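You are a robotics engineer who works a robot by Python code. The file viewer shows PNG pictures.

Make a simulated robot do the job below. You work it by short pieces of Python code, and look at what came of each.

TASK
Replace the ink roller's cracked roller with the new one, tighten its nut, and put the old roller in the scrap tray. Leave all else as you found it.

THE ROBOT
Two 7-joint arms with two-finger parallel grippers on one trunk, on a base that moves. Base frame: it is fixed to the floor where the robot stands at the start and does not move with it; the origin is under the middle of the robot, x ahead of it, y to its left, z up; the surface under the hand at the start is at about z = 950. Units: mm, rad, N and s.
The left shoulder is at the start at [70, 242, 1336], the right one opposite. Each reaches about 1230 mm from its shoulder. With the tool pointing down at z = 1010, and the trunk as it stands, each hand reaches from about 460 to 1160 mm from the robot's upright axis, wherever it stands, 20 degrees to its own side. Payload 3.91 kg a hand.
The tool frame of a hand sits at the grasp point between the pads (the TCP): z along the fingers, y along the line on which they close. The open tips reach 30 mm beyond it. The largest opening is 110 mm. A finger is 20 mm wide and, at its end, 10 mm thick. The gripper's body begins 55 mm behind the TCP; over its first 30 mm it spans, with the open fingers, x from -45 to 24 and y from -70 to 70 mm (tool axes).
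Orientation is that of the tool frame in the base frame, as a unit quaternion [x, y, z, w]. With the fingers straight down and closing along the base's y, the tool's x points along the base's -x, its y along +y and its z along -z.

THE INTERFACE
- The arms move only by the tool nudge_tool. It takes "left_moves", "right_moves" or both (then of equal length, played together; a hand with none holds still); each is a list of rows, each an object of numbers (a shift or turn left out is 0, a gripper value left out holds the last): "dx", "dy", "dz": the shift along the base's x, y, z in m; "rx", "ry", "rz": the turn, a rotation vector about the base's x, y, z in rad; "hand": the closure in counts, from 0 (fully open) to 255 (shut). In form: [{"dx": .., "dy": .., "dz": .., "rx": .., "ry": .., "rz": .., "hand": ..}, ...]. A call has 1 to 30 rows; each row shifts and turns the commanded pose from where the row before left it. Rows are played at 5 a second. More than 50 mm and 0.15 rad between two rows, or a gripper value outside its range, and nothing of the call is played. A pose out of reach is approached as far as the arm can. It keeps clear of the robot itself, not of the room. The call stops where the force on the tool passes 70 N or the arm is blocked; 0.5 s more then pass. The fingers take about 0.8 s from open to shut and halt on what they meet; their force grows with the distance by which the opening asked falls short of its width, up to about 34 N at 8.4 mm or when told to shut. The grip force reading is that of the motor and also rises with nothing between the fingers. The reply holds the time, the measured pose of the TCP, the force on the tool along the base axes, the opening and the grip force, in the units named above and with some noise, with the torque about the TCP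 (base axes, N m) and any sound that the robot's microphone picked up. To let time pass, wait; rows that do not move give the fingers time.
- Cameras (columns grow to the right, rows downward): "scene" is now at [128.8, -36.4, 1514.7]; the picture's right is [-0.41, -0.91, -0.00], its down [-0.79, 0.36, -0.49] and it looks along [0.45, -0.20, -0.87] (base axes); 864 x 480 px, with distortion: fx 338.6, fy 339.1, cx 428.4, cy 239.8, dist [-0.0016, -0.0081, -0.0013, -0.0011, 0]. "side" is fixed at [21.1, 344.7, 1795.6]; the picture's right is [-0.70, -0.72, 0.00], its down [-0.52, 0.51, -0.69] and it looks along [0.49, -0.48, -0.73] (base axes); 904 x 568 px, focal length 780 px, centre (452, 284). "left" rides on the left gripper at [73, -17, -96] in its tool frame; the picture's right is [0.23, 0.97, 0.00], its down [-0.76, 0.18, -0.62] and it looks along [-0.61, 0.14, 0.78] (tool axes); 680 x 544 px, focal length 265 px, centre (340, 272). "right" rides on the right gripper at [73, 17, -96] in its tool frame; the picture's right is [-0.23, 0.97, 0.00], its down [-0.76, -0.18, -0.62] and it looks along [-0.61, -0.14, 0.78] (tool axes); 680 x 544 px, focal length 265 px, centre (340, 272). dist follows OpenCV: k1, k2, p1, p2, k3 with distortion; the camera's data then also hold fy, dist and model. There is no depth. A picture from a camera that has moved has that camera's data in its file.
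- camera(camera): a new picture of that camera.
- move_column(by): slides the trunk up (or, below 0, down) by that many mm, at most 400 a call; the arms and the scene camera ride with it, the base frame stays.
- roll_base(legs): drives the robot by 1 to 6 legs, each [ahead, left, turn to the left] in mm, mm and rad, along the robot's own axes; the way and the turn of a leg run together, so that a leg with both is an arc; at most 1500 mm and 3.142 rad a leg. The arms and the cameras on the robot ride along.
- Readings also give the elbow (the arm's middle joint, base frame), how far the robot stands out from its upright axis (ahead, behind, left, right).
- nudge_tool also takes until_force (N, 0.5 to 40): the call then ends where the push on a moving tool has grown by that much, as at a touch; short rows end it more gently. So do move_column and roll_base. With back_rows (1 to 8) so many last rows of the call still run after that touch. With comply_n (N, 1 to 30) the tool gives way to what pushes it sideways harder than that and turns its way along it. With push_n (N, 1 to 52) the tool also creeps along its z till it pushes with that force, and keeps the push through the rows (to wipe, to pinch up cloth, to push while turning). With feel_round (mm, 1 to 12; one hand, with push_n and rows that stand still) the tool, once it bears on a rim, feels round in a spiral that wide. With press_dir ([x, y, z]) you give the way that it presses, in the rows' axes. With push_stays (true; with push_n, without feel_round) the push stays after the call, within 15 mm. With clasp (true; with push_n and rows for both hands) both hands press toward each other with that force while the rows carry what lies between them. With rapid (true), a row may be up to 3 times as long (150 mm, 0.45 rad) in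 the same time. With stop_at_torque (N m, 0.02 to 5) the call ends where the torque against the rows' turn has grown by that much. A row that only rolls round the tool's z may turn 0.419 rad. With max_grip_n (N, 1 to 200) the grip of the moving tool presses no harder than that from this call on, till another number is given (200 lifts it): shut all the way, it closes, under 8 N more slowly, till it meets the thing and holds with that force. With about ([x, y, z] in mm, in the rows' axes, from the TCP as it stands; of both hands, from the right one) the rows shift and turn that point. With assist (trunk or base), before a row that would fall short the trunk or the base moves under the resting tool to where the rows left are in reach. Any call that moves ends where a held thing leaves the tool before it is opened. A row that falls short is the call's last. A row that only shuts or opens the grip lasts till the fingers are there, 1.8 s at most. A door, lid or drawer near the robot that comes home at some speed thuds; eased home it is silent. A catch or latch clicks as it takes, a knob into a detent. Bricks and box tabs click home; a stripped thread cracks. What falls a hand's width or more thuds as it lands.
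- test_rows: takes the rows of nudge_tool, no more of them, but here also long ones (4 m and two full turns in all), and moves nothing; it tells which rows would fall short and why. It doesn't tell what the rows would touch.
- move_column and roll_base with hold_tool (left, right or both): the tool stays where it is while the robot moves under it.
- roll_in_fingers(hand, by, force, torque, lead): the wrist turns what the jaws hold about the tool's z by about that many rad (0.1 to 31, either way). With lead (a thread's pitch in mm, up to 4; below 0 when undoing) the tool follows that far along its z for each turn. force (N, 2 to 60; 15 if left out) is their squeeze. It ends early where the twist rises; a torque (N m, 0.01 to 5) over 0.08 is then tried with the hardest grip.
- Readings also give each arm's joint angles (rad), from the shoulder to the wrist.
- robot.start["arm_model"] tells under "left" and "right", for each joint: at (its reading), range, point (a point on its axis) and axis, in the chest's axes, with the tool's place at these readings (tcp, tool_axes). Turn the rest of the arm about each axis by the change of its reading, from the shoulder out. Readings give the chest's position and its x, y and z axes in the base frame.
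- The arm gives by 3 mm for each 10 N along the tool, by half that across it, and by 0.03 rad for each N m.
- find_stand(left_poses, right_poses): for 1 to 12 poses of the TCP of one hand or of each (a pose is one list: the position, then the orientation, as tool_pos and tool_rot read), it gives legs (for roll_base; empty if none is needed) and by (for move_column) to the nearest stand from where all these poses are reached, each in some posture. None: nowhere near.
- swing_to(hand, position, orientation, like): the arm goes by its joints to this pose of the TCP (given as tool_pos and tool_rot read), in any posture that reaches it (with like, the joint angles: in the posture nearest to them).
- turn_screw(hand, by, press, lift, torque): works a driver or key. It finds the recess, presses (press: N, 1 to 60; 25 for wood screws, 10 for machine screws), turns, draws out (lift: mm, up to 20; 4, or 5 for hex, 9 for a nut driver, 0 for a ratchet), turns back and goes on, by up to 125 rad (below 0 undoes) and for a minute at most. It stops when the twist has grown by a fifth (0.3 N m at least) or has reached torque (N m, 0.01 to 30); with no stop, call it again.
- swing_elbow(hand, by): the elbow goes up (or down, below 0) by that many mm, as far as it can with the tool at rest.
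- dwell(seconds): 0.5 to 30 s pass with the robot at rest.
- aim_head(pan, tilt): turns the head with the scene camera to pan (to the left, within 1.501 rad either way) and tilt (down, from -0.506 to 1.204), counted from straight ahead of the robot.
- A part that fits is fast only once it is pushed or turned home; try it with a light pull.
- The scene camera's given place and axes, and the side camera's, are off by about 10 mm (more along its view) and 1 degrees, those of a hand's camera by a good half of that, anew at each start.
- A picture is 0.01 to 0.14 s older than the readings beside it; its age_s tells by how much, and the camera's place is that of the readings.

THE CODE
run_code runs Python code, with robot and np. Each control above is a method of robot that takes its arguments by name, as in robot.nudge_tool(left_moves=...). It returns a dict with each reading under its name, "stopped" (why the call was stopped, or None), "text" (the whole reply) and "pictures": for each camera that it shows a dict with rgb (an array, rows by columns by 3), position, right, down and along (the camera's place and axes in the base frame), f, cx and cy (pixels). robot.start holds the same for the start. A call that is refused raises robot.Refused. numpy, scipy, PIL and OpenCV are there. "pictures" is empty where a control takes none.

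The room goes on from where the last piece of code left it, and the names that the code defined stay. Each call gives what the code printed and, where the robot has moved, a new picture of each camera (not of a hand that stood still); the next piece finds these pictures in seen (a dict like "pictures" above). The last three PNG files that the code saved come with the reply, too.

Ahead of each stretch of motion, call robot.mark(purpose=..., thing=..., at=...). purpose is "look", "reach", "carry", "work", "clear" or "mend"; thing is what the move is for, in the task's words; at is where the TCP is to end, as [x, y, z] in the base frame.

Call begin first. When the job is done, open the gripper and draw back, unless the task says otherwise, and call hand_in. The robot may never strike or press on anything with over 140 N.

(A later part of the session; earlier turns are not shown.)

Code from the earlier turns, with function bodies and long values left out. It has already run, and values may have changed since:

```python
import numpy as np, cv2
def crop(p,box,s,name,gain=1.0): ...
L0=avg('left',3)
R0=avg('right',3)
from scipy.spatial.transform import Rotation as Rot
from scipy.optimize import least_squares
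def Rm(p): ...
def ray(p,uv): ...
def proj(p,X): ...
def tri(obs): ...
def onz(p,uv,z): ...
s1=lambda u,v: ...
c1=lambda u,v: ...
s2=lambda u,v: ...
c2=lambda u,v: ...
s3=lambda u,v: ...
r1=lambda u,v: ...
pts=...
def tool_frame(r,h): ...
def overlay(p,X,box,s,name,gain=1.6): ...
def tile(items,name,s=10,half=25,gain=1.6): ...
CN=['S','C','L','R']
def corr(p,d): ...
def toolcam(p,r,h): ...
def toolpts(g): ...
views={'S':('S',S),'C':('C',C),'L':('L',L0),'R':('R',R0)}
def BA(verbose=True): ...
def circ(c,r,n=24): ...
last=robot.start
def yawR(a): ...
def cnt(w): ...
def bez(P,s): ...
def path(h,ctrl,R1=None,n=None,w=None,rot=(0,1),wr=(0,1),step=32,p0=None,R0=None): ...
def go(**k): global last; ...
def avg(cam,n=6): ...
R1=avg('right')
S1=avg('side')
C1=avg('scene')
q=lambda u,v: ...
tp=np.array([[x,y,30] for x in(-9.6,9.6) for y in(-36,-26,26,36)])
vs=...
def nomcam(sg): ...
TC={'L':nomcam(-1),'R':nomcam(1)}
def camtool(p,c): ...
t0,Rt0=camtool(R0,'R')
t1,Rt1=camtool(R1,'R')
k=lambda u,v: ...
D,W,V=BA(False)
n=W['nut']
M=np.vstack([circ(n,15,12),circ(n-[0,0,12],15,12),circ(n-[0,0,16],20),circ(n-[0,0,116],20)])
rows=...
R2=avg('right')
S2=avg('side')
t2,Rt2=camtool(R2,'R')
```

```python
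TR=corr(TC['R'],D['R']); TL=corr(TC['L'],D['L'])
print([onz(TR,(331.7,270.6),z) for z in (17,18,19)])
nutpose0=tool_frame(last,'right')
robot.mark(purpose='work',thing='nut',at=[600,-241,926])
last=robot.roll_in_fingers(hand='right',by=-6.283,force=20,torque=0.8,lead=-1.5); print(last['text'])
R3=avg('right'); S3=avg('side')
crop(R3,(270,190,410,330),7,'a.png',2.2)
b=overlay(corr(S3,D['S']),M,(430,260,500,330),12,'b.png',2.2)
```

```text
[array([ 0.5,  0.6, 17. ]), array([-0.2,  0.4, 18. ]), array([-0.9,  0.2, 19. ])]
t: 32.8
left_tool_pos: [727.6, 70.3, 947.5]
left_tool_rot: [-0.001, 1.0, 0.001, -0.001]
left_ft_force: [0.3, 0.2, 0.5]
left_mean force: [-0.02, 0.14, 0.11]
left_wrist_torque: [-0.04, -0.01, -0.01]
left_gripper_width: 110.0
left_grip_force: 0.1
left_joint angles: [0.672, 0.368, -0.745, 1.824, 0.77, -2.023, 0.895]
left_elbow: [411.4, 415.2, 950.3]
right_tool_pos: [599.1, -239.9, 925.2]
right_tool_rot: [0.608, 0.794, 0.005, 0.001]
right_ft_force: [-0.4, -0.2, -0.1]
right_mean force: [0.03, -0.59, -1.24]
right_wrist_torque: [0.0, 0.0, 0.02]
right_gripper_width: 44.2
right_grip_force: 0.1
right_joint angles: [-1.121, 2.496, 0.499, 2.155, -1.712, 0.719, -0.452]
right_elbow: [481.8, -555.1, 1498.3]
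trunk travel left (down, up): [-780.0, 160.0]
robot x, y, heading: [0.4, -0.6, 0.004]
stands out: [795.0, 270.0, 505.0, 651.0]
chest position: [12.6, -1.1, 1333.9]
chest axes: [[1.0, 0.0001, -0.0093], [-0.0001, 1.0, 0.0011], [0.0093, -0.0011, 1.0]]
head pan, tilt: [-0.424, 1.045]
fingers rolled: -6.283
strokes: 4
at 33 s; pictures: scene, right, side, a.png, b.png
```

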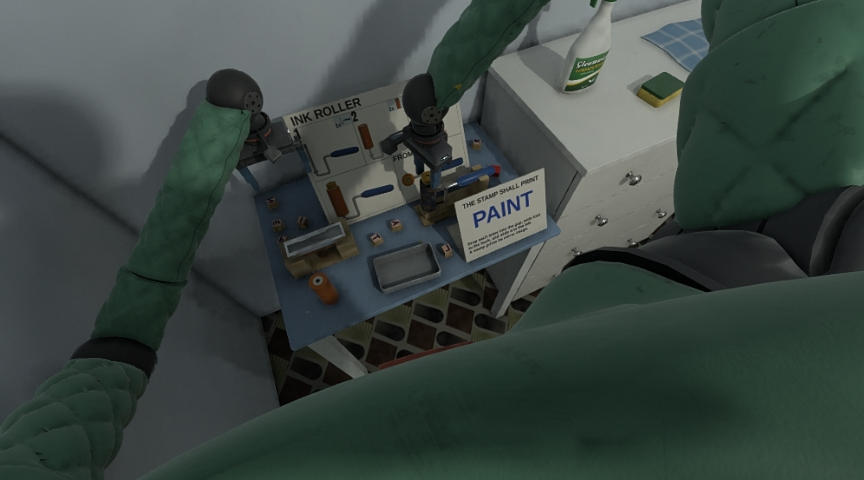

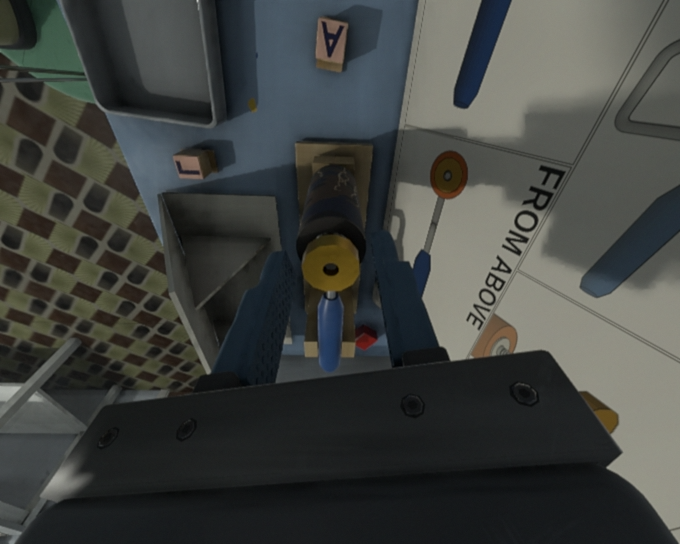

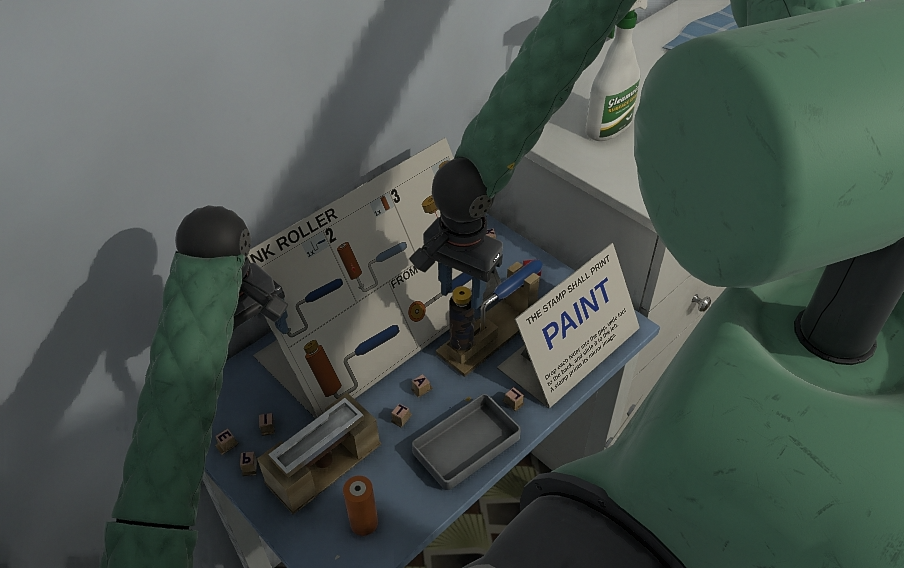

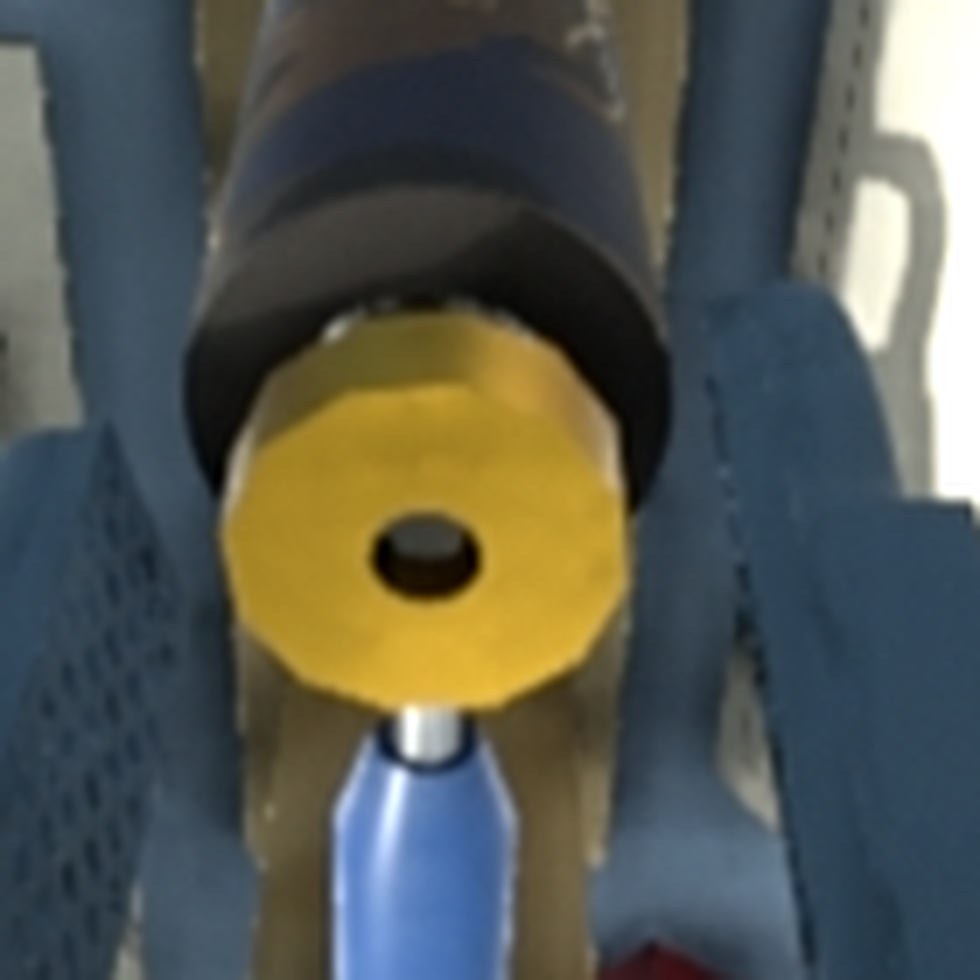

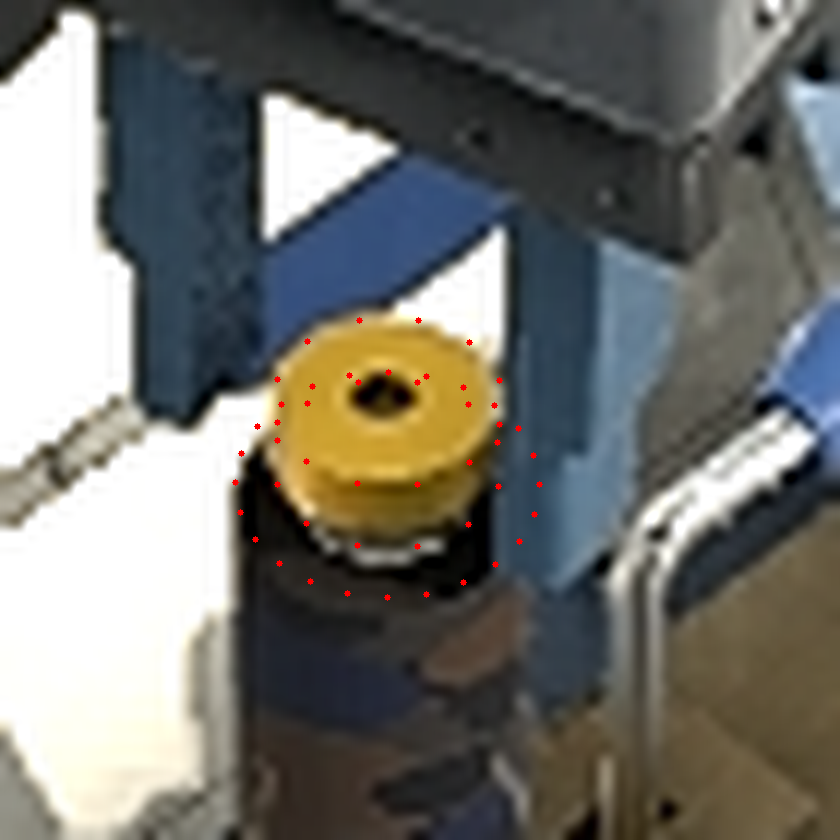

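```python
robot.mark(purpose='work',thing='nut',at=[599,-240,932])
last=robot.roll_in_fingers(hand='right',by=-25.1,force=15,lead=-1.5); print(last['text'])
R4=avg('right'); S4=avg('side')
crop(R4,(270,190,410,330),7,'a.png',2.2)
b=overlay(corr(S4,D['S']),M,(430,260,500,330),12,'b.png',2.2)
```

```text
t: 93.8
left_tool_pos: [727.7, 70.0, 947.5]
left_tool_rot: [-0.001, 1.0, 0.001, -0.001]
left_ft_force: [0.5, 1.0, 0.3]
left_mean force: [-0.18, -0.05, -0.18]
left_wrist_torque: [-0.02, 0.03, 0.03]
left_gripper_width: 110.0
left_grip_force: 0.0
left_joint angles: [0.679, 0.374, -0.752, 1.824, 0.778, -2.019, 0.902]
left_elbow: [416.4, 413.9, 952.5]
right_tool_pos: [598.9, -240.0, 933.3]
right_tool_rot: [-0.387, 0.922, 0.004, 0.007]
right_ft_force: [0.1, -0.1, -0.6]
right_mean force: [-0.15, 0.53, -0.97]
right_wrist_torque: [-0.01, -0.01, 0.0]
right_gripper_width: 42.4
right_grip_force: 0.1
right_joint angles: [-1.086, 2.517, 0.466, 2.164, -1.689, 0.686, -2.562]
right_elbow: [483.0, -543.7, 1515.3]
trunk travel left (down, up): [-779.0, 161.0]
robot x, y, heading: [0.4, -0.6, 0.004]
stands out: [795.0, 270.0, 507.0, 642.0]
chest position: [11.9, -1.9, 1332.8]
chest axes: [[1.0, 0.0, -0.0093], [0.0, 1.0, 0.0013], [0.0093, -0.0013, 1.0]]
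head pan, tilt: [-0.424, 1.045]
fingers rolled: -17.802
strokes: 7
at 94 s; pictures: scene, right, side, a.png, b.png
```

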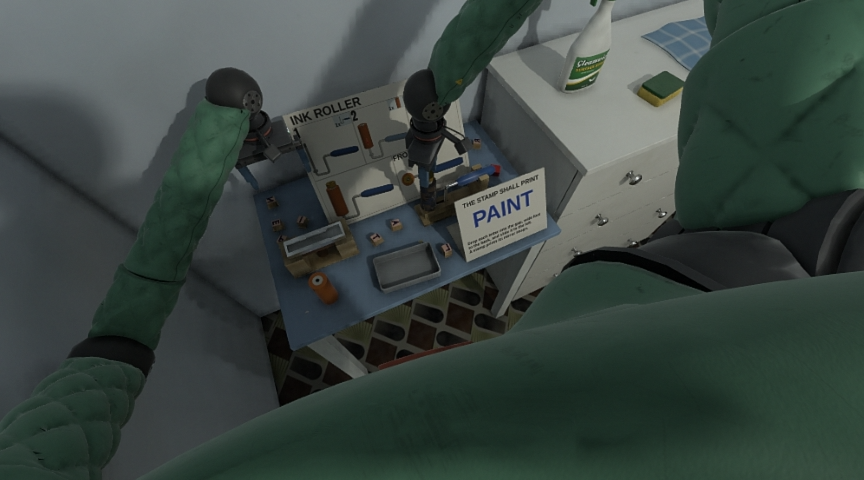

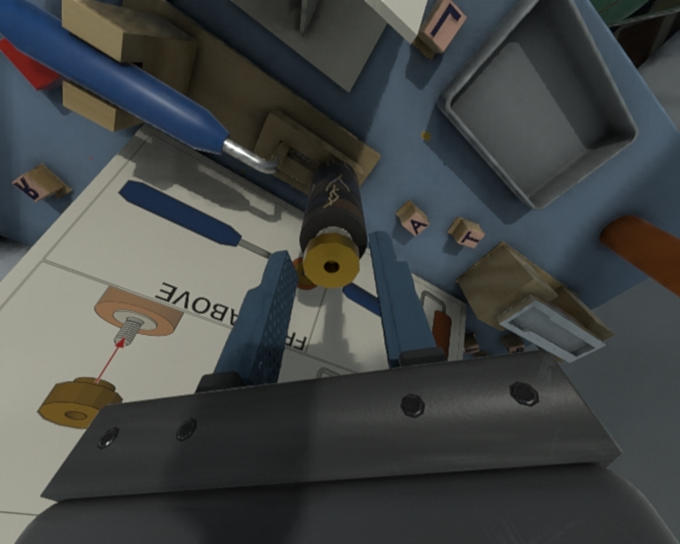

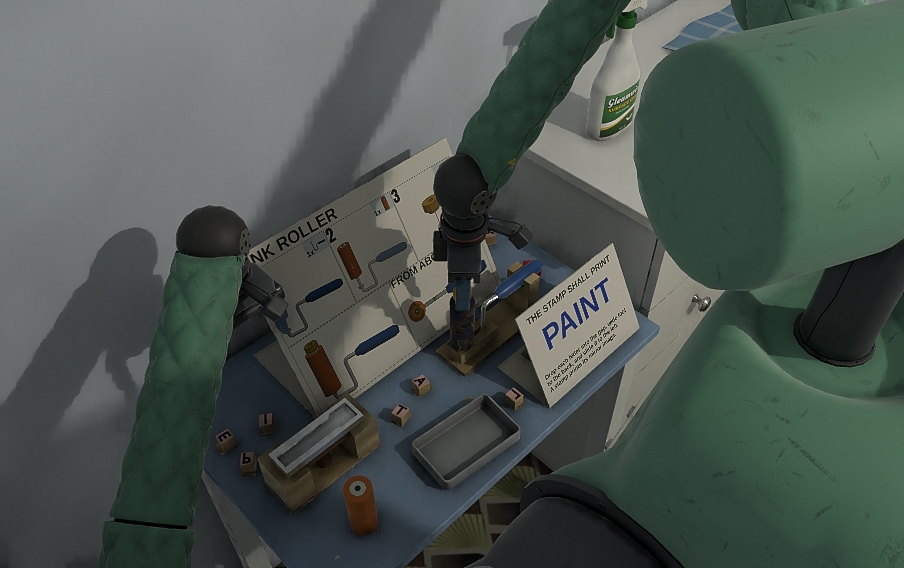

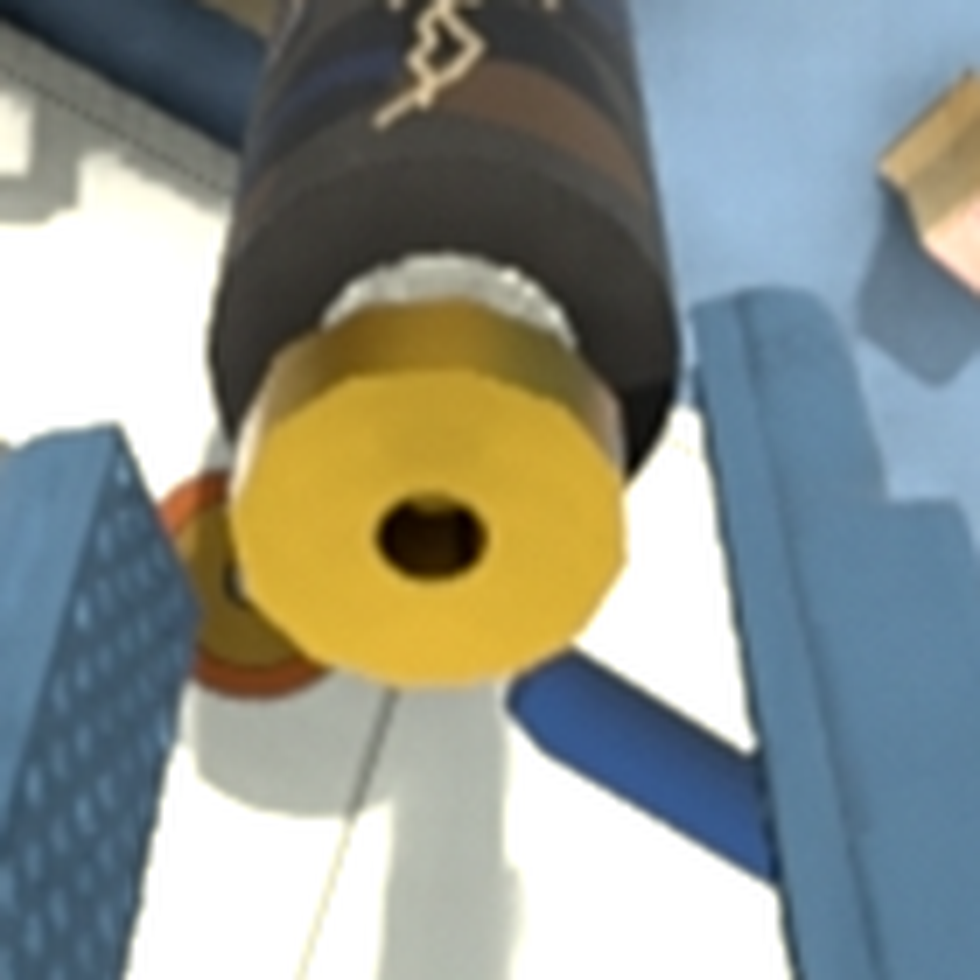

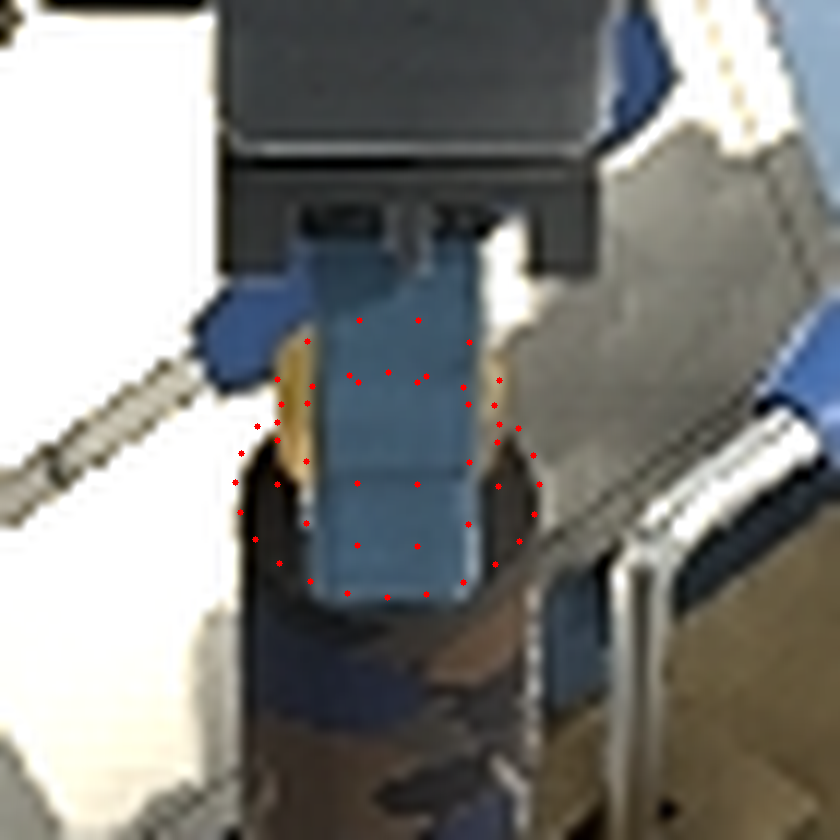

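```python
print(last['stopped'],[k for k in last.keys()])
from scipy import ndimage as ndi
def nutfit(p,T,c0,z0,Rn=None,name=None):
    # fit the 12-gon top face by colour edges
    im=ndi.gaussian_filter(p['rgb'].astype(float),(0.6,0.6,0))
    Y=im[...,0]+im[...,1]*0.5-1.5*im[...,2]
    uv0=np.array(c0); E=[]
    for a in np.linspace(0,2*np.pi,120,endpoint=False):
        d=np.array([np.cos(a),0.8*np.sin(a)]); r=np.arange(22,34,.1)
        Q=uv0+r[:,None]*d; v=ndi.map_coordinates(Y,[Q[:,1]-.5,Q[:,0]-.5],order=3); g=np.gradient(v); E.append(Q[np.argmin(g)])
    E=np.array(E); keep=E[:,1]>uv0[1]-8
    E=E[keep]
    def f(x):
        cx,cy,z,th,Ra=x
        Q=np.array([ (lambda o,d:o+d*(z-o[2])/d[2])(*ray(T,e)) for e in E])[:,:2]-[cx,cy]
        an=np.arctan2(Q[:,1],Q[:,0]); da=(an-th+np.pi/12)%(np.pi/6)-np.pi/12
        return np.r_[np.linalg.norm(Q,axis=1)*np.cos(da)-Ra,(proj(T,[cx,cy,z])-uv0)*2,(z-z0)*100 if Rn is None else (Ra-Rn)*100]
    s=min((least_squares(f,[0,0,z0,th,14.5],loss='soft_l1',f_scale=.2) for th in (-.17,0,.17)),key=lambda s:s.cost)
    x=s.x; x[3]=(x[3]+np.pi/12)%(np.pi/6)-np.pi/12
    return x.round(2),round(s.cost,2)
f2=nutfit(R2,TR,(331.7,270.6),18); print(f2)
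print(nutfit(R3,TR,(270+426/7,190+556/7),18,f2[0][4]))
print(nutfit(R4,TR,(270+432/7,190+536/7),21,f2[0][4]))
print(nutfit(R4,TR,(270+432/7,190+536/7),21.6))
```

```text
None ['stopped', 'text', 't', 'left_tool_pos', 'left_tool_rot', 'left_ft_force', 'left_mean force', 'left_wrist_torque', 'left_gripper_width', 'left_grip_force', 'left_joint angles', 'left_elbow', 'right_tool_pos', 'right_tool_rot', 'right_ft_force', 'right_mean force', 'right_wrist_torque', 'right_gripper_width', 'right_grip_force', 'right_joint angles', 'right_elbow', 'trunk travel left (down, up)', 'robot x, y, heading', 'stands out', 'chest position', 'chest axes', 'head pan, tilt', 'fingers rolled', 'strokes', 'pictures']
(array([-7.100e-01,  2.200e-01,  1.800e+01,  1.000e-02,  1.451e+01]), np.float64(0.8))
(array([-0.44, -0.15, 19.07,  0.16, 14.51]), np.float64(0.73))
(array([-2.06, -0.45, 23.8 ,  0.09, 14.51]), np.float64(1.1))
(array([-5.000e-01,  1.000e-02,  2.160e+01,  9.000e-02,  1.422e+01]), np.float64(1.07))
at 94 s; pictures: none, as the robot has not moved
```

```python
robot.mark(purpose='work',thing='nut',at=[599,-240,935])
rows=[dict(rz=-.3)]+[dict(rz=-.4)]*5+[dict(rz=-.27),dict(rz=-.138,dz=-.0038)]
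go(right_moves=rows)
R5=avg('right'); crop(R5,(270,190,410,330),7,'a.png',2.2)
```

```text
t: 95.8
left_tool_pos: [727.9, 69.9, 947.4]
left_tool_rot: [-0.001, 1.0, 0.001, -0.001]
left_ft_force: [0.1, -0.8, 0.3]
left_wrist_torque: [-0.01, -0.02, 0.0]
left_gripper_width: 110.0
left_grip_force: 0.1
left_joint angles: [0.677, 0.374, -0.754, 1.824, 0.778, -2.018, 0.902]
left_elbow: [411.4, 415.5, 952.6]
right_tool_pos: [599.5, -240.8, 927.7]
right_tool_rot: [0.818, 0.576, -0.009, 0.002]
right_ft_force: [0.5, -0.5, 0.0]
right_wrist_torque: [0.01, -0.02, -0.03]
right_gripper_width: 42.4
right_grip_force: 0.0
right_joint angles: [-1.155, 2.454, 0.56, 2.149, -1.696, 0.803, 0.12]
right_elbow: [480.1, -571.8, 1480.9]
right joints allow a turn about the tool's z of: [2.793, -2.967]
trunk travel left (down, up): [-779.0, 161.0]
robot x, y, heading: [0.4, -0.6, 0.004]
stands out: [795.0, 270.0, 507.0, 668.0]
chest position: [12.8, -1.6, 1332.6]
chest axes: [[1.0, 0.0, -0.0095], [0.0, 1.0, 0.0014], [0.0095, -0.0014, 1.0]]
head pan, tilt: [-0.424, 1.045]
at 96 s; pictures: scene, right, side, a.png
```

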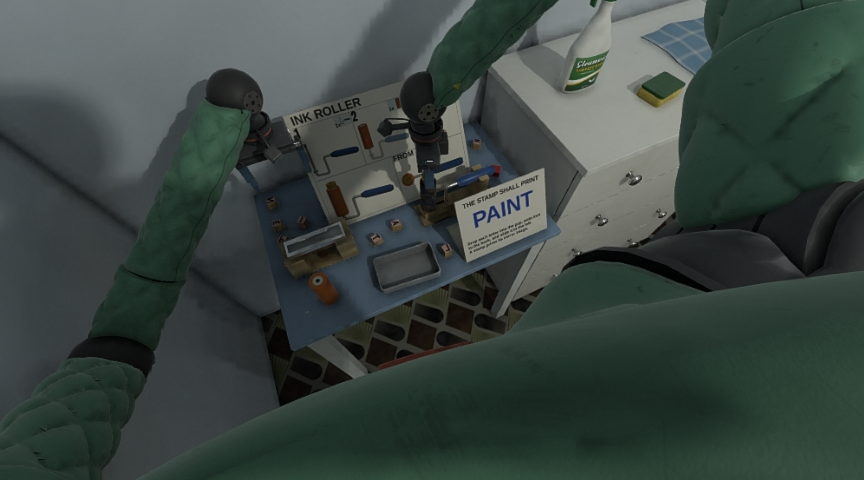

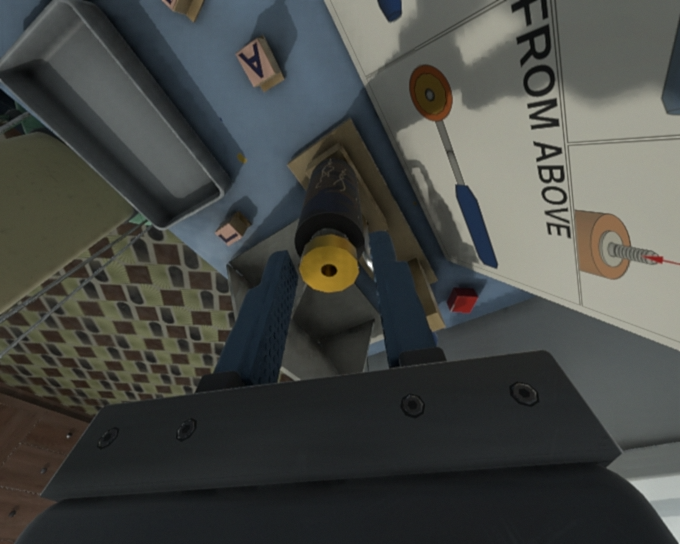

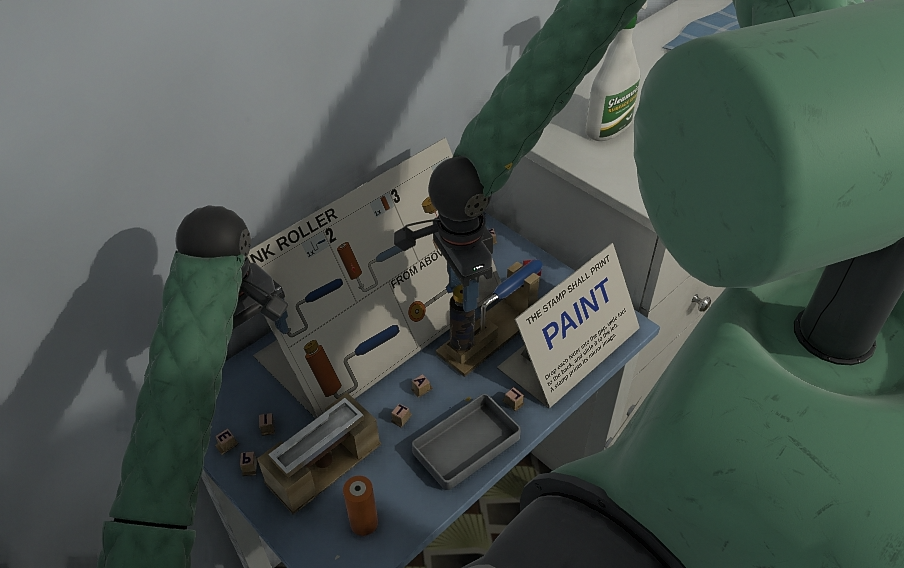

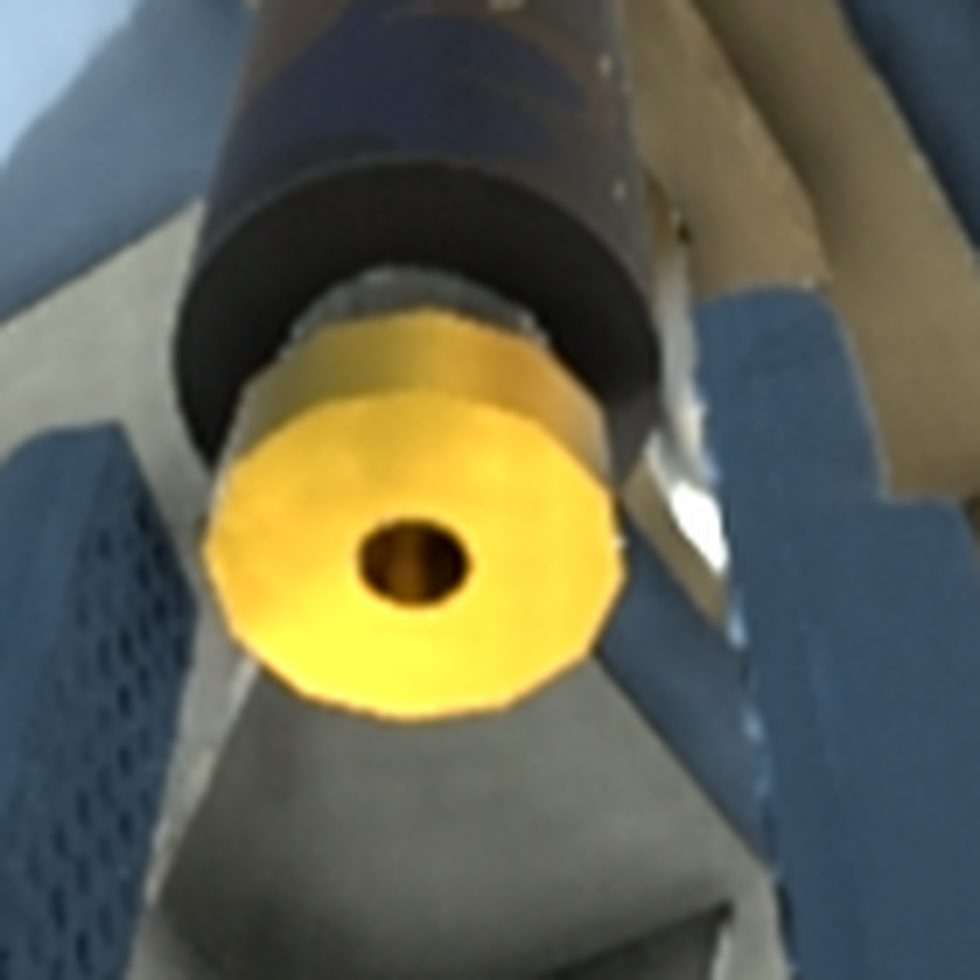

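```python
def tiltfix(h):
    t,R=tool_frame(last,h); return np.cross(R[:,2],[0,0,-1.])
def brief(r,h):
    for l in r['text'].split('\n'):
        o='left' if h=='right' else 'right'
        if h!='both' and l.startswith(o): continue
        if l.startswith(('trunk','robot x','stands','chest','head')): continue
        print(l)
def go(**k):
    global last
    last=robot.nudge_tool(**k); brief(last,'both' if ('left_moves' in k and 'right_moves' in k) else ('left' if 'left_moves' in k else 'right')); return last
r=tiltfix('right')*0.8; print(r)
go(right_moves=[dict(rx=float(r[0]),ry=float(r[1]),dy=.0004,dz=.0008)])
last=robot.roll_in_fingers(hand='right',by=-25.1,force=15,lead=-1.5); brief(last,'right')
R6=avg('right'); S6=avg('side')
crop(R6,(270,190,410,330),7,'a.png',2.2)
b=overlay(corr(S6,D['S']),M,(430,260,500,330),12,'b.png',2.2)
```

```text
[ 0.01090126 -0.00992622  0.        ]
t: 96.5
right_tool_pos: [600.2, -240.7, 928.6]
right_tool_rot: [0.818, 0.576, 0.0, 0.005]
right_ft_force: [0.1, -0.2, 0.8]
right_wrist_torque: [-0.03, 0.0, 0.05]
right_gripper_width: 42.4
right_grip_force: 0.2
right_joint angles: [-1.154, 2.449, 0.56, 2.157, -1.723, 0.794, 0.138]
right_elbow: [475.3, -570.5, 1477.5]
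right joints allow a turn about the tool's z of: [2.793, -3.142]
t: 103.4
right_tool_pos: [597.9, -240.6, 934.3]
right_tool_rot: [-0.426, 0.905, -0.002, -0.002]
right_ft_force: [0.7, 0.7, -0.5]
right_wrist_torque: [0.02, 0.0, -0.01]
right_gripper_width: 29.2
right_grip_force: 12.5
right_joint angles: [-1.093, 2.51, 0.483, 2.162, -1.674, 0.719, -2.658]
right_elbow: [483.6, -551.3, 1511.1]
fingers rolled: -2.793
strokes: 2
stopped: it has come off its thread and is still held
at 103 s; pictures: scene, right, side, a.png, b.png
```

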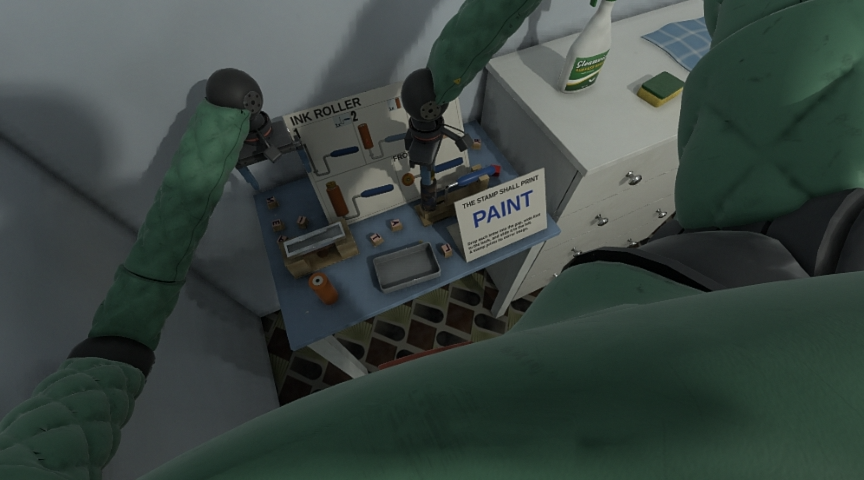

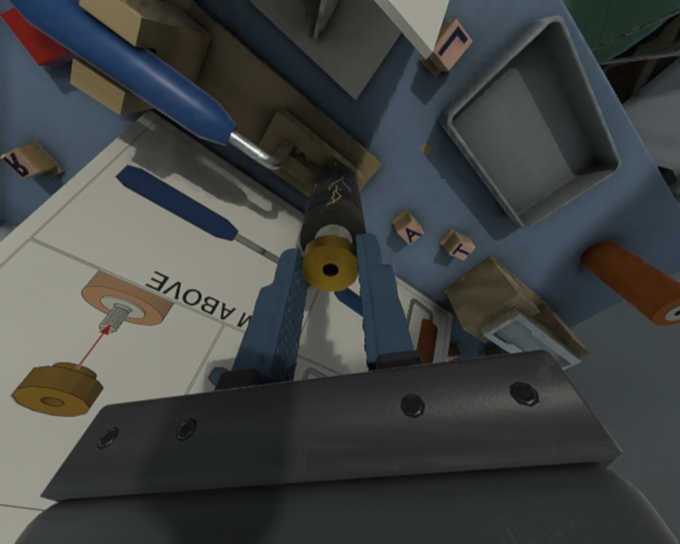

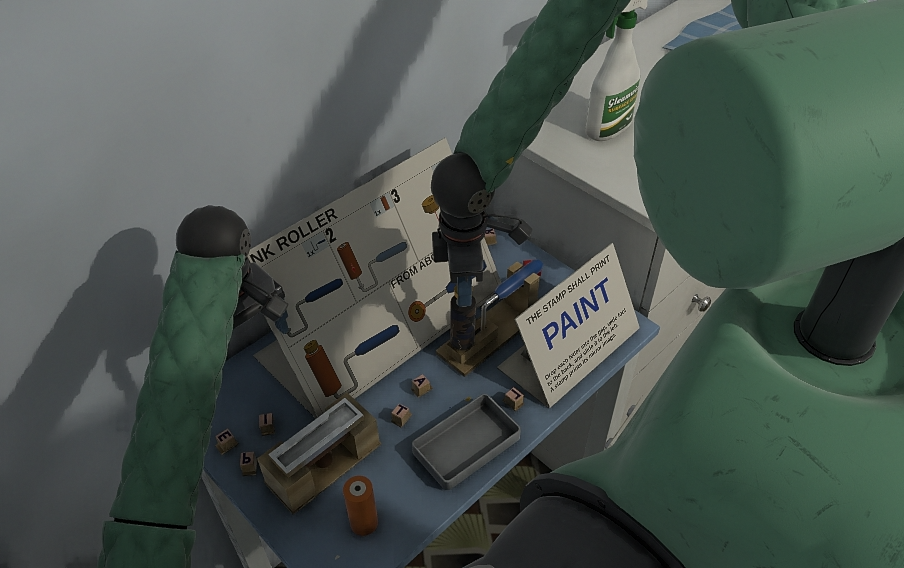

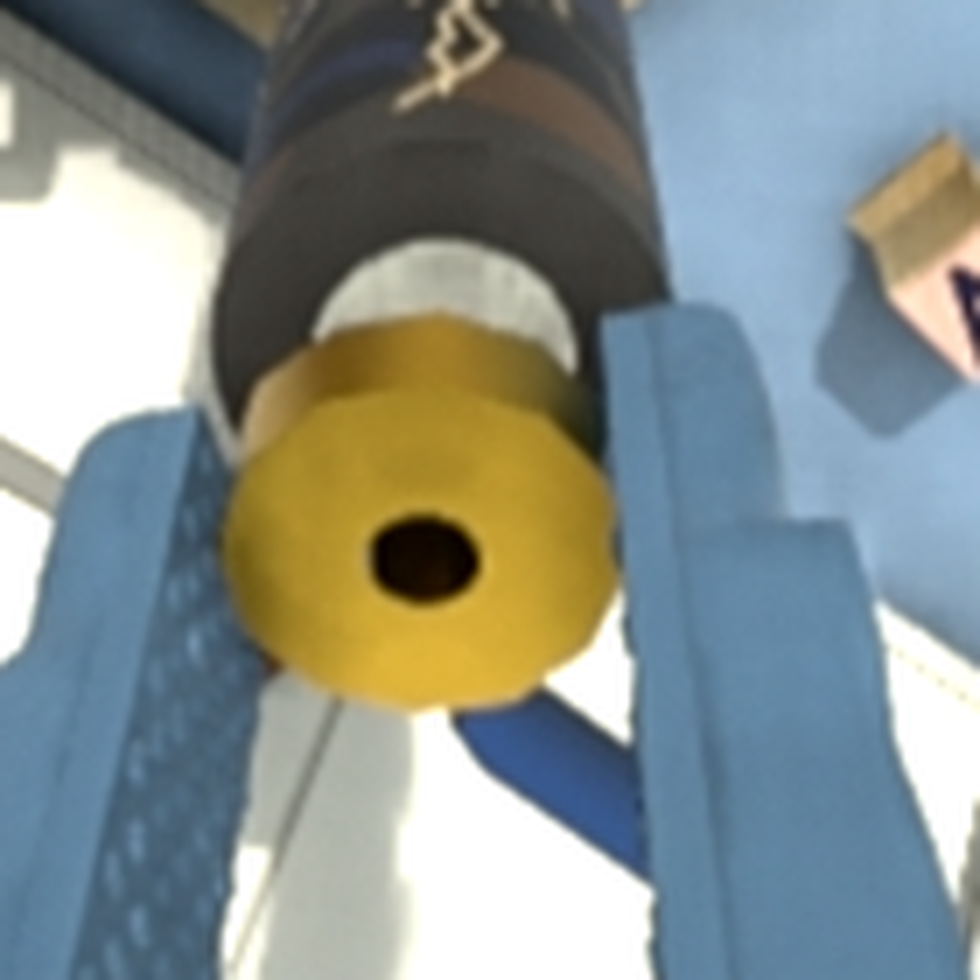

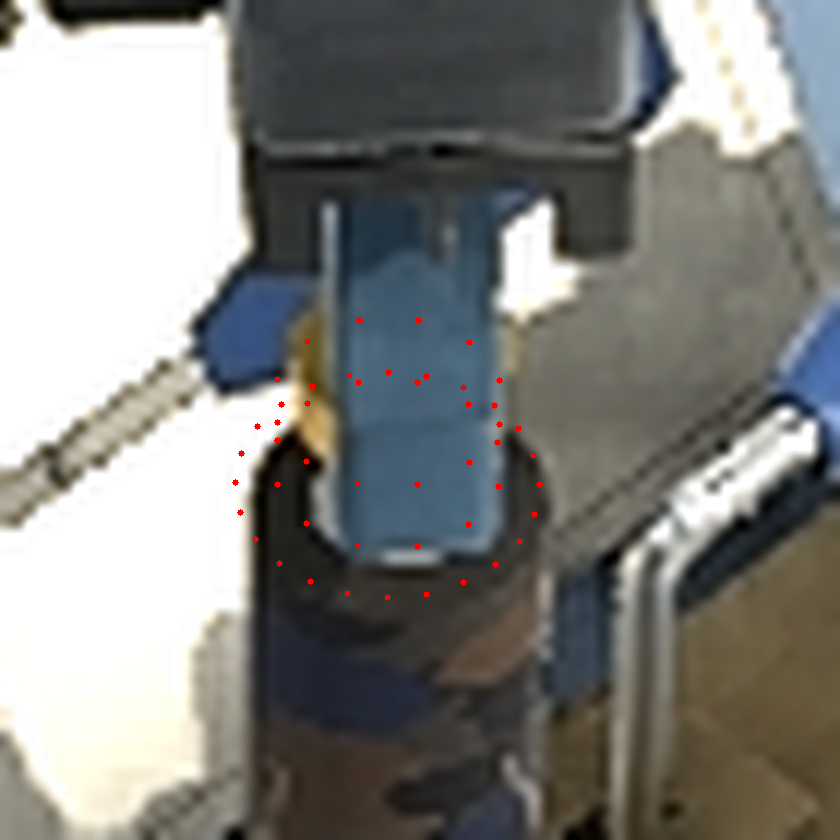

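```python
nutoff=tool_frame(last,'right'); nutoff_q=last['right_tool_rot']
C6=avg('scene'); C6c=corr(C6,D['C']); L1=avg('left',3)
crop(C6,(0,0,430,480),2.4,'a.png',2.6)
crop(S6,(0,150,330,568),2.6,'b.png',2.2)
crop(L1,(300,0,680,400),2.6,'c.png',2.2)
for uv in [(263,317),(270,360),(278,404),(278,313),(715,178),(735,192)]: print(uv,onz(C6c,uv,0))
for uv in [(293,350),(254,197),(559,231)]: print(uv,onz(C6c,uv,750))
```

```text
(263, 317) [870.1 491.1   0. ]
(270, 360) [664.6 499.9   0. ]
(278, 404) [477.  504.9   0. ]
(278, 313) [860.  423.5   0. ]
(715, 178) [  597.7 -2025.9     0. ]
(735, 192) [  476.6 -2048.4     0. ]
(293, 350) [394.2 184.6 750. ]
(254, 197) [863.1 188.1 750. ]
(559, 231) [ 402.8 -530.1  750. ]
at 103 s; pictures: a.png, b.png, c.png
```

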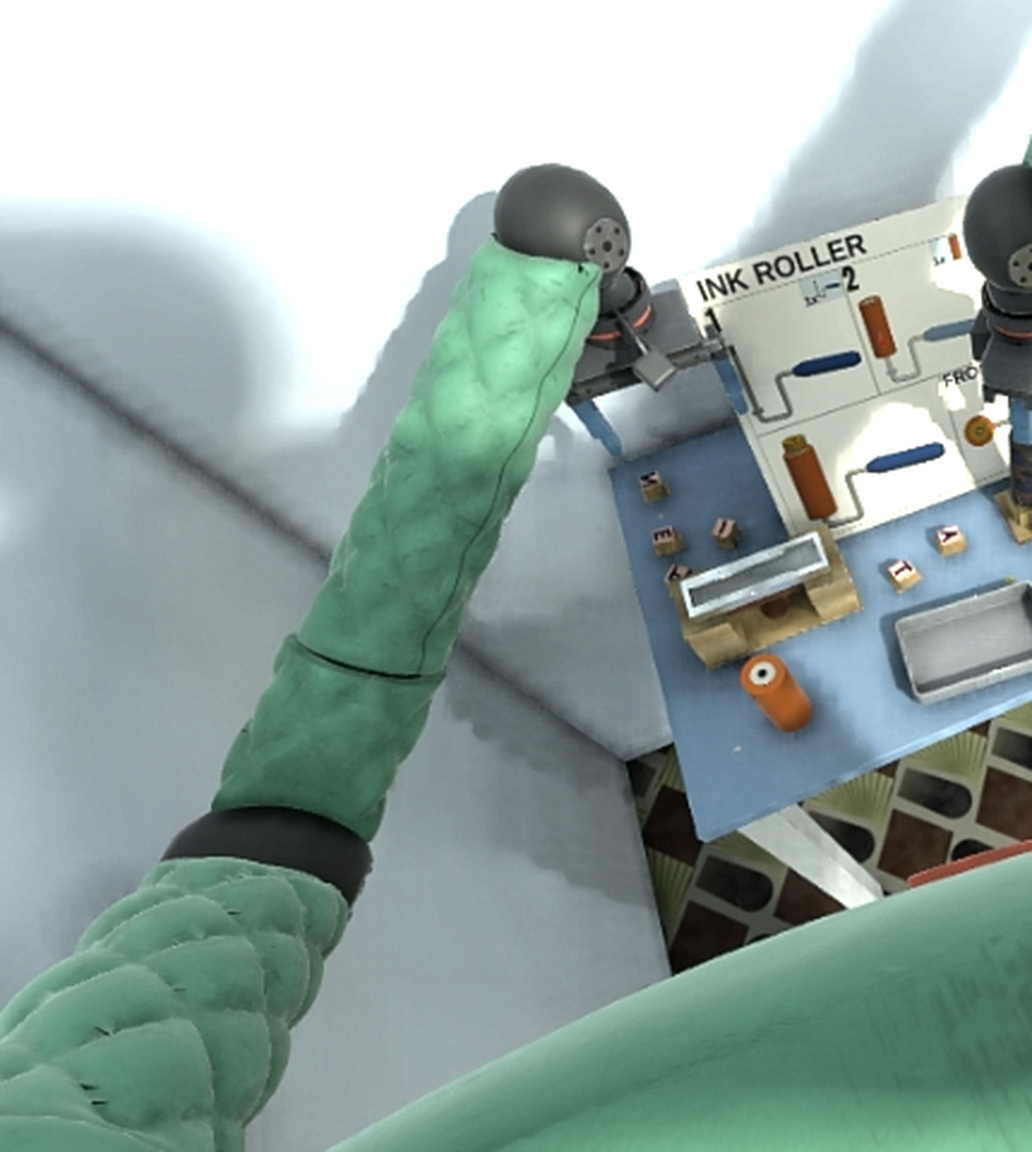

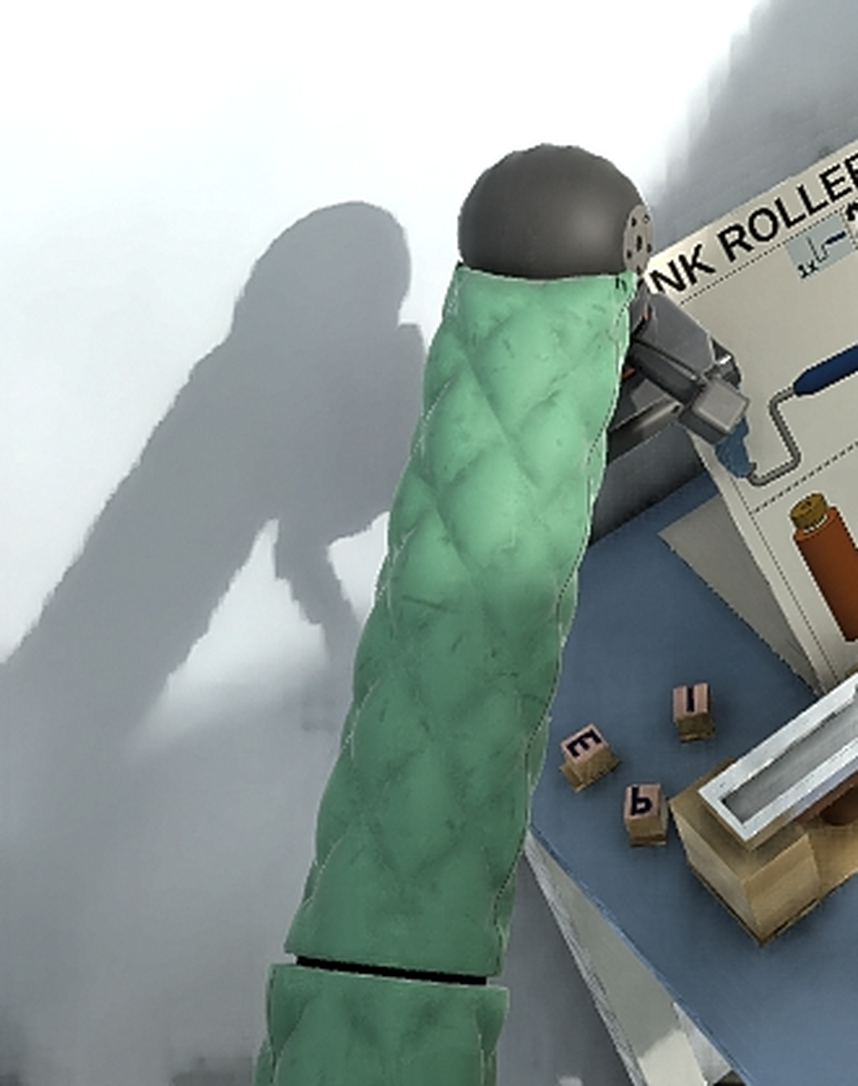

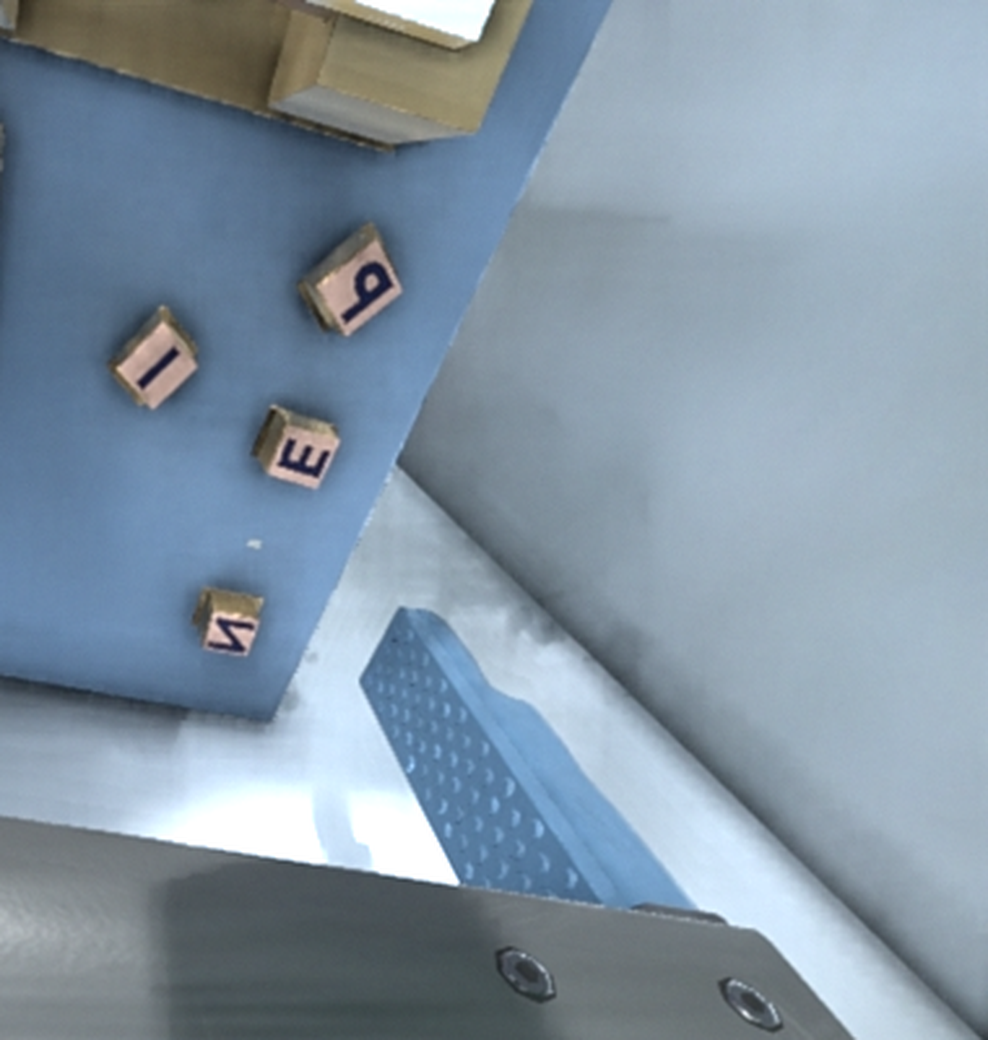

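```python
L1c=corr(L1,D['L'])
def hline(p,uvs):
    ds=[ray(p,uv)[1][:2] for uv in uvs]; ds=[d/np.linalg.norm(d) for d in ds]; return np.array(p['position'][:2]),np.mean(ds,0),ds
o1,d1,a=hline(L1c,[(453.8,179.2),(677,399)]); o2,d2,b=hline(C6c,[(0,134),(137,233),(262,317)]); print(a,b)
s=np.linalg.solve(np.c_[d1,-d2],o2-o1); print('corner',o1+s[0]*d1)
AM=robot.start['arm_model']
def fk(h,qv,r=None):
    r=r or last; m=AM[h]; pt=np.array(m['point']); ax=np.array(m['axis']); R=np.eye(3); t=np.zeros(3); Ps=[];As=[]
    for i in range(7):
        Ps.append(R@pt[i]+t); As.append(R@ax[i])
        Ri=Rot.from_rotvec(ax[i]/np.linalg.norm(ax[i])*(qv[i]-m['at'][i])).as_matrix()
        t=t+R@(pt[i]-Ri@pt[i]); R=R@Ri
    Cx=np.array(r['chest axes']).T; c=np.array(r['chest position'])
    return c+Cx@(R@np.array(m['tcp'])+t), Cx@R@np.array(m['tool_axes']).T, c+np.array(Ps)@Cx.T, np.array(As)@Cx.T
for h in('left','right'):
    t,R,Ps,As=fk(h,last[h+'_joint angles']); print(h,t.round(0),last[h+'_tool_pos'],Ps[3].round(0),last[h+'_elbow'],Rot.from_matrix(R).as_quat().round(3))
def sim(h,q0,rows,r=None):
    qv=np.array(q0,float); lim=np.array(AM[h]['range']); t,R,_,_=fk(h,qv,r); out=[]
    for row in rows:
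        for sub in range(2):
            t=t+500*np.array([row.get(k,0) for k in('dx','dy','dz')]); R=Rot.from_rotvec([row.get(k,0)/2 for k in('rx','ry','rz')]).as_matrix()@R
            for it in range(12):
                tt,RR,Ps,As=fk(h,qv,r); e=np.r_[(t-tt)/1000,Rot.from_matrix(R@RR.T).as_rotvec()]
                J=np.vstack([np.cross(As,(tt-Ps)/1000).T,As.T])
                qv=np.clip(qv+J.T@np.linalg.solve(J@J.T+1e-4*np.eye(6),e),lim[:,0],lim[:,1])
        out.append((qv.copy(),tt,Ps[3]))
    return out
_l=last; last=robot.start
rows=path('right',[(560,-450,1075),(601,-240,1075),(601,-240,958)],yawR(-1.4),w=52,rot=(0.15,0.92),wr=(0.3,0.9)); last=_l
o=sim('right',robot.start['right_joint angles'],rows,robot.start); print(o[-1], 'real [-1.059, 2.482, 0.506, 2.182, -1.637, 0.759, -0.403] [468.2, -558.7, 1521.4]')
for yaw in (0,-0.785,-1.4):
    Y=yawR(yaw)
    segs=[path('left',[(640,70,1010),(599,-200,1030),(599,-241,1000),(599,-241,875)],Y,rot=(.2,.9)),
      path('left',[(599,-241,1020)],p0=(599,-241,875),R0=Y),
      path('left',[(468,-120,1020),(468,-120,840)],p0=(599,-241,1020),R0=Y),
      path('left',[(468,-120,960),(481,74,960),(481,74,835)],p0=(468,-120,840),R0=Y),
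      path('left',[(481,74,1030),(599,-241,1030)],p0=(481,74,835),R0=Y)]
    qv=last['left_joint angles']; print('yaw',yaw)
    for sg in segs:
        o=sim('left',qv,sg); qv=o[-1][0]; print(qv.round(2),o[-1][1].round(0),o[-1][2].round(0),'max y',max(x[2][1] for x in o).round(0))
```

```text
[array([0.42999286, 0.90283229]), array([0.43021951, 0.90272431])] [array([0.81920508, 0.57350069]), array([0.81691957, 0.5767516 ]), array([0.81853221, 0.57446063])]
corner [879.27707996 500.98951331]
left [721.  73. 952.] [727.8, 69.9, 947.5] [414. 419. 948.] [409.7, 415.0, 950.6] [ 0.     1.    -0.001  0.002]
right [ 591. -237.  939.] [597.9, -240.6, 934.3] [ 485. -544. 1509.] [483.6, -551.3, 1511.1] [-0.426  0.905 -0.005  0.   ]
(array([-1.07404947,  2.48309273,  0.52180507,  2.16903512, -1.62565552,
        0.77064485, -0.41841343]), array([ 592.59080507, -235.49403616,  965.71166305]), array([ 471.51266744, -558.43597723, 1517.45334679])) real [-1.059, 2.482, 0.506, 2.182, -1.637, 0.759, -0.403] [468.2, -558.7, 1521.4]
yaw 0
[ 0.81  0.05 -1.26  1.66  0.8  -1.82  1.38] [ 592. -238.  880.] [474. 238. 967.] max y 441.0
[ 0.93  0.01 -1.16  1.77  0.94 -2.01  1.47] [ 592. -238. 1025.] [ 516.  218. 1020.] max y 236.0
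[ 0.72  0.31 -1.38  2.04  0.78 -1.81  1.55] [ 461. -117.  845.] [425. 374. 940.] max y 374.0
[ 0.66  0.69 -1.28  2.22  0.82 -1.69  1.38] [474.  77. 840.] [352. 562. 991.] max y 562.0
[ 1.01  0.04 -1.22  1.77  1.03 -1.95  1.52] [ 592. -238. 1035.] [ 537.  230. 1053.] max y 561.0
yaw -0.785
[ 0.88  0.07 -1.33  1.66  0.88 -1.77  0.64] [ 592. -238.  880.] [494. 248. 991.] max y 441.0
[ 0.98  0.03 -1.21  1.77  1.01 -1.96  0.72] [ 592. -238. 1025.] [ 531.  229. 1042.] max y 247.0
[ 0.73  0.31 -1.39  2.04  0.8  -1.8   0.77] [ 461. -117.  845.] [429. 376. 945.] max y 376.0
[ 0.68  0.69 -1.3   2.22  0.84 -1.68  0.6 ] [474.  77. 840.] [356. 564. 996.] max y 564.0
[ 1.02  0.04 -1.23  1.77  1.05 -1.94  0.74] [ 592. -238. 1035.] [ 540.  232. 1058.] max y 563.0
yaw -1.4
[ 0.93  0.08 -1.39  1.66  0.94 -1.72  0.07] [ 592. -238.  880.] [ 512.  254. 1014.] max y 441.0
[ 1.05  0.06 -1.27  1.76  1.08 -1.89  0.14] [ 592. -238. 1025.] [ 547.  240. 1069.] max y 253.0
[ 0.8   0.32 -1.46  2.04  0.85 -1.74  0.21] [ 461. -117.  845.] [453. 381. 970.] max y 381.0
[ 0.77  0.71 -1.39  2.22  0.87 -1.63  0.03] [474.  77. 840.] [ 378.  570. 1022.] max y 570.0
[ 1.08  0.06 -1.29  1.77  1.12 -1.88  0.16] [ 592. -238. 1035.] [ 556.  243. 1085.] max y 569.0
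at 103 s; pictures: none, as the robot has not moved
```

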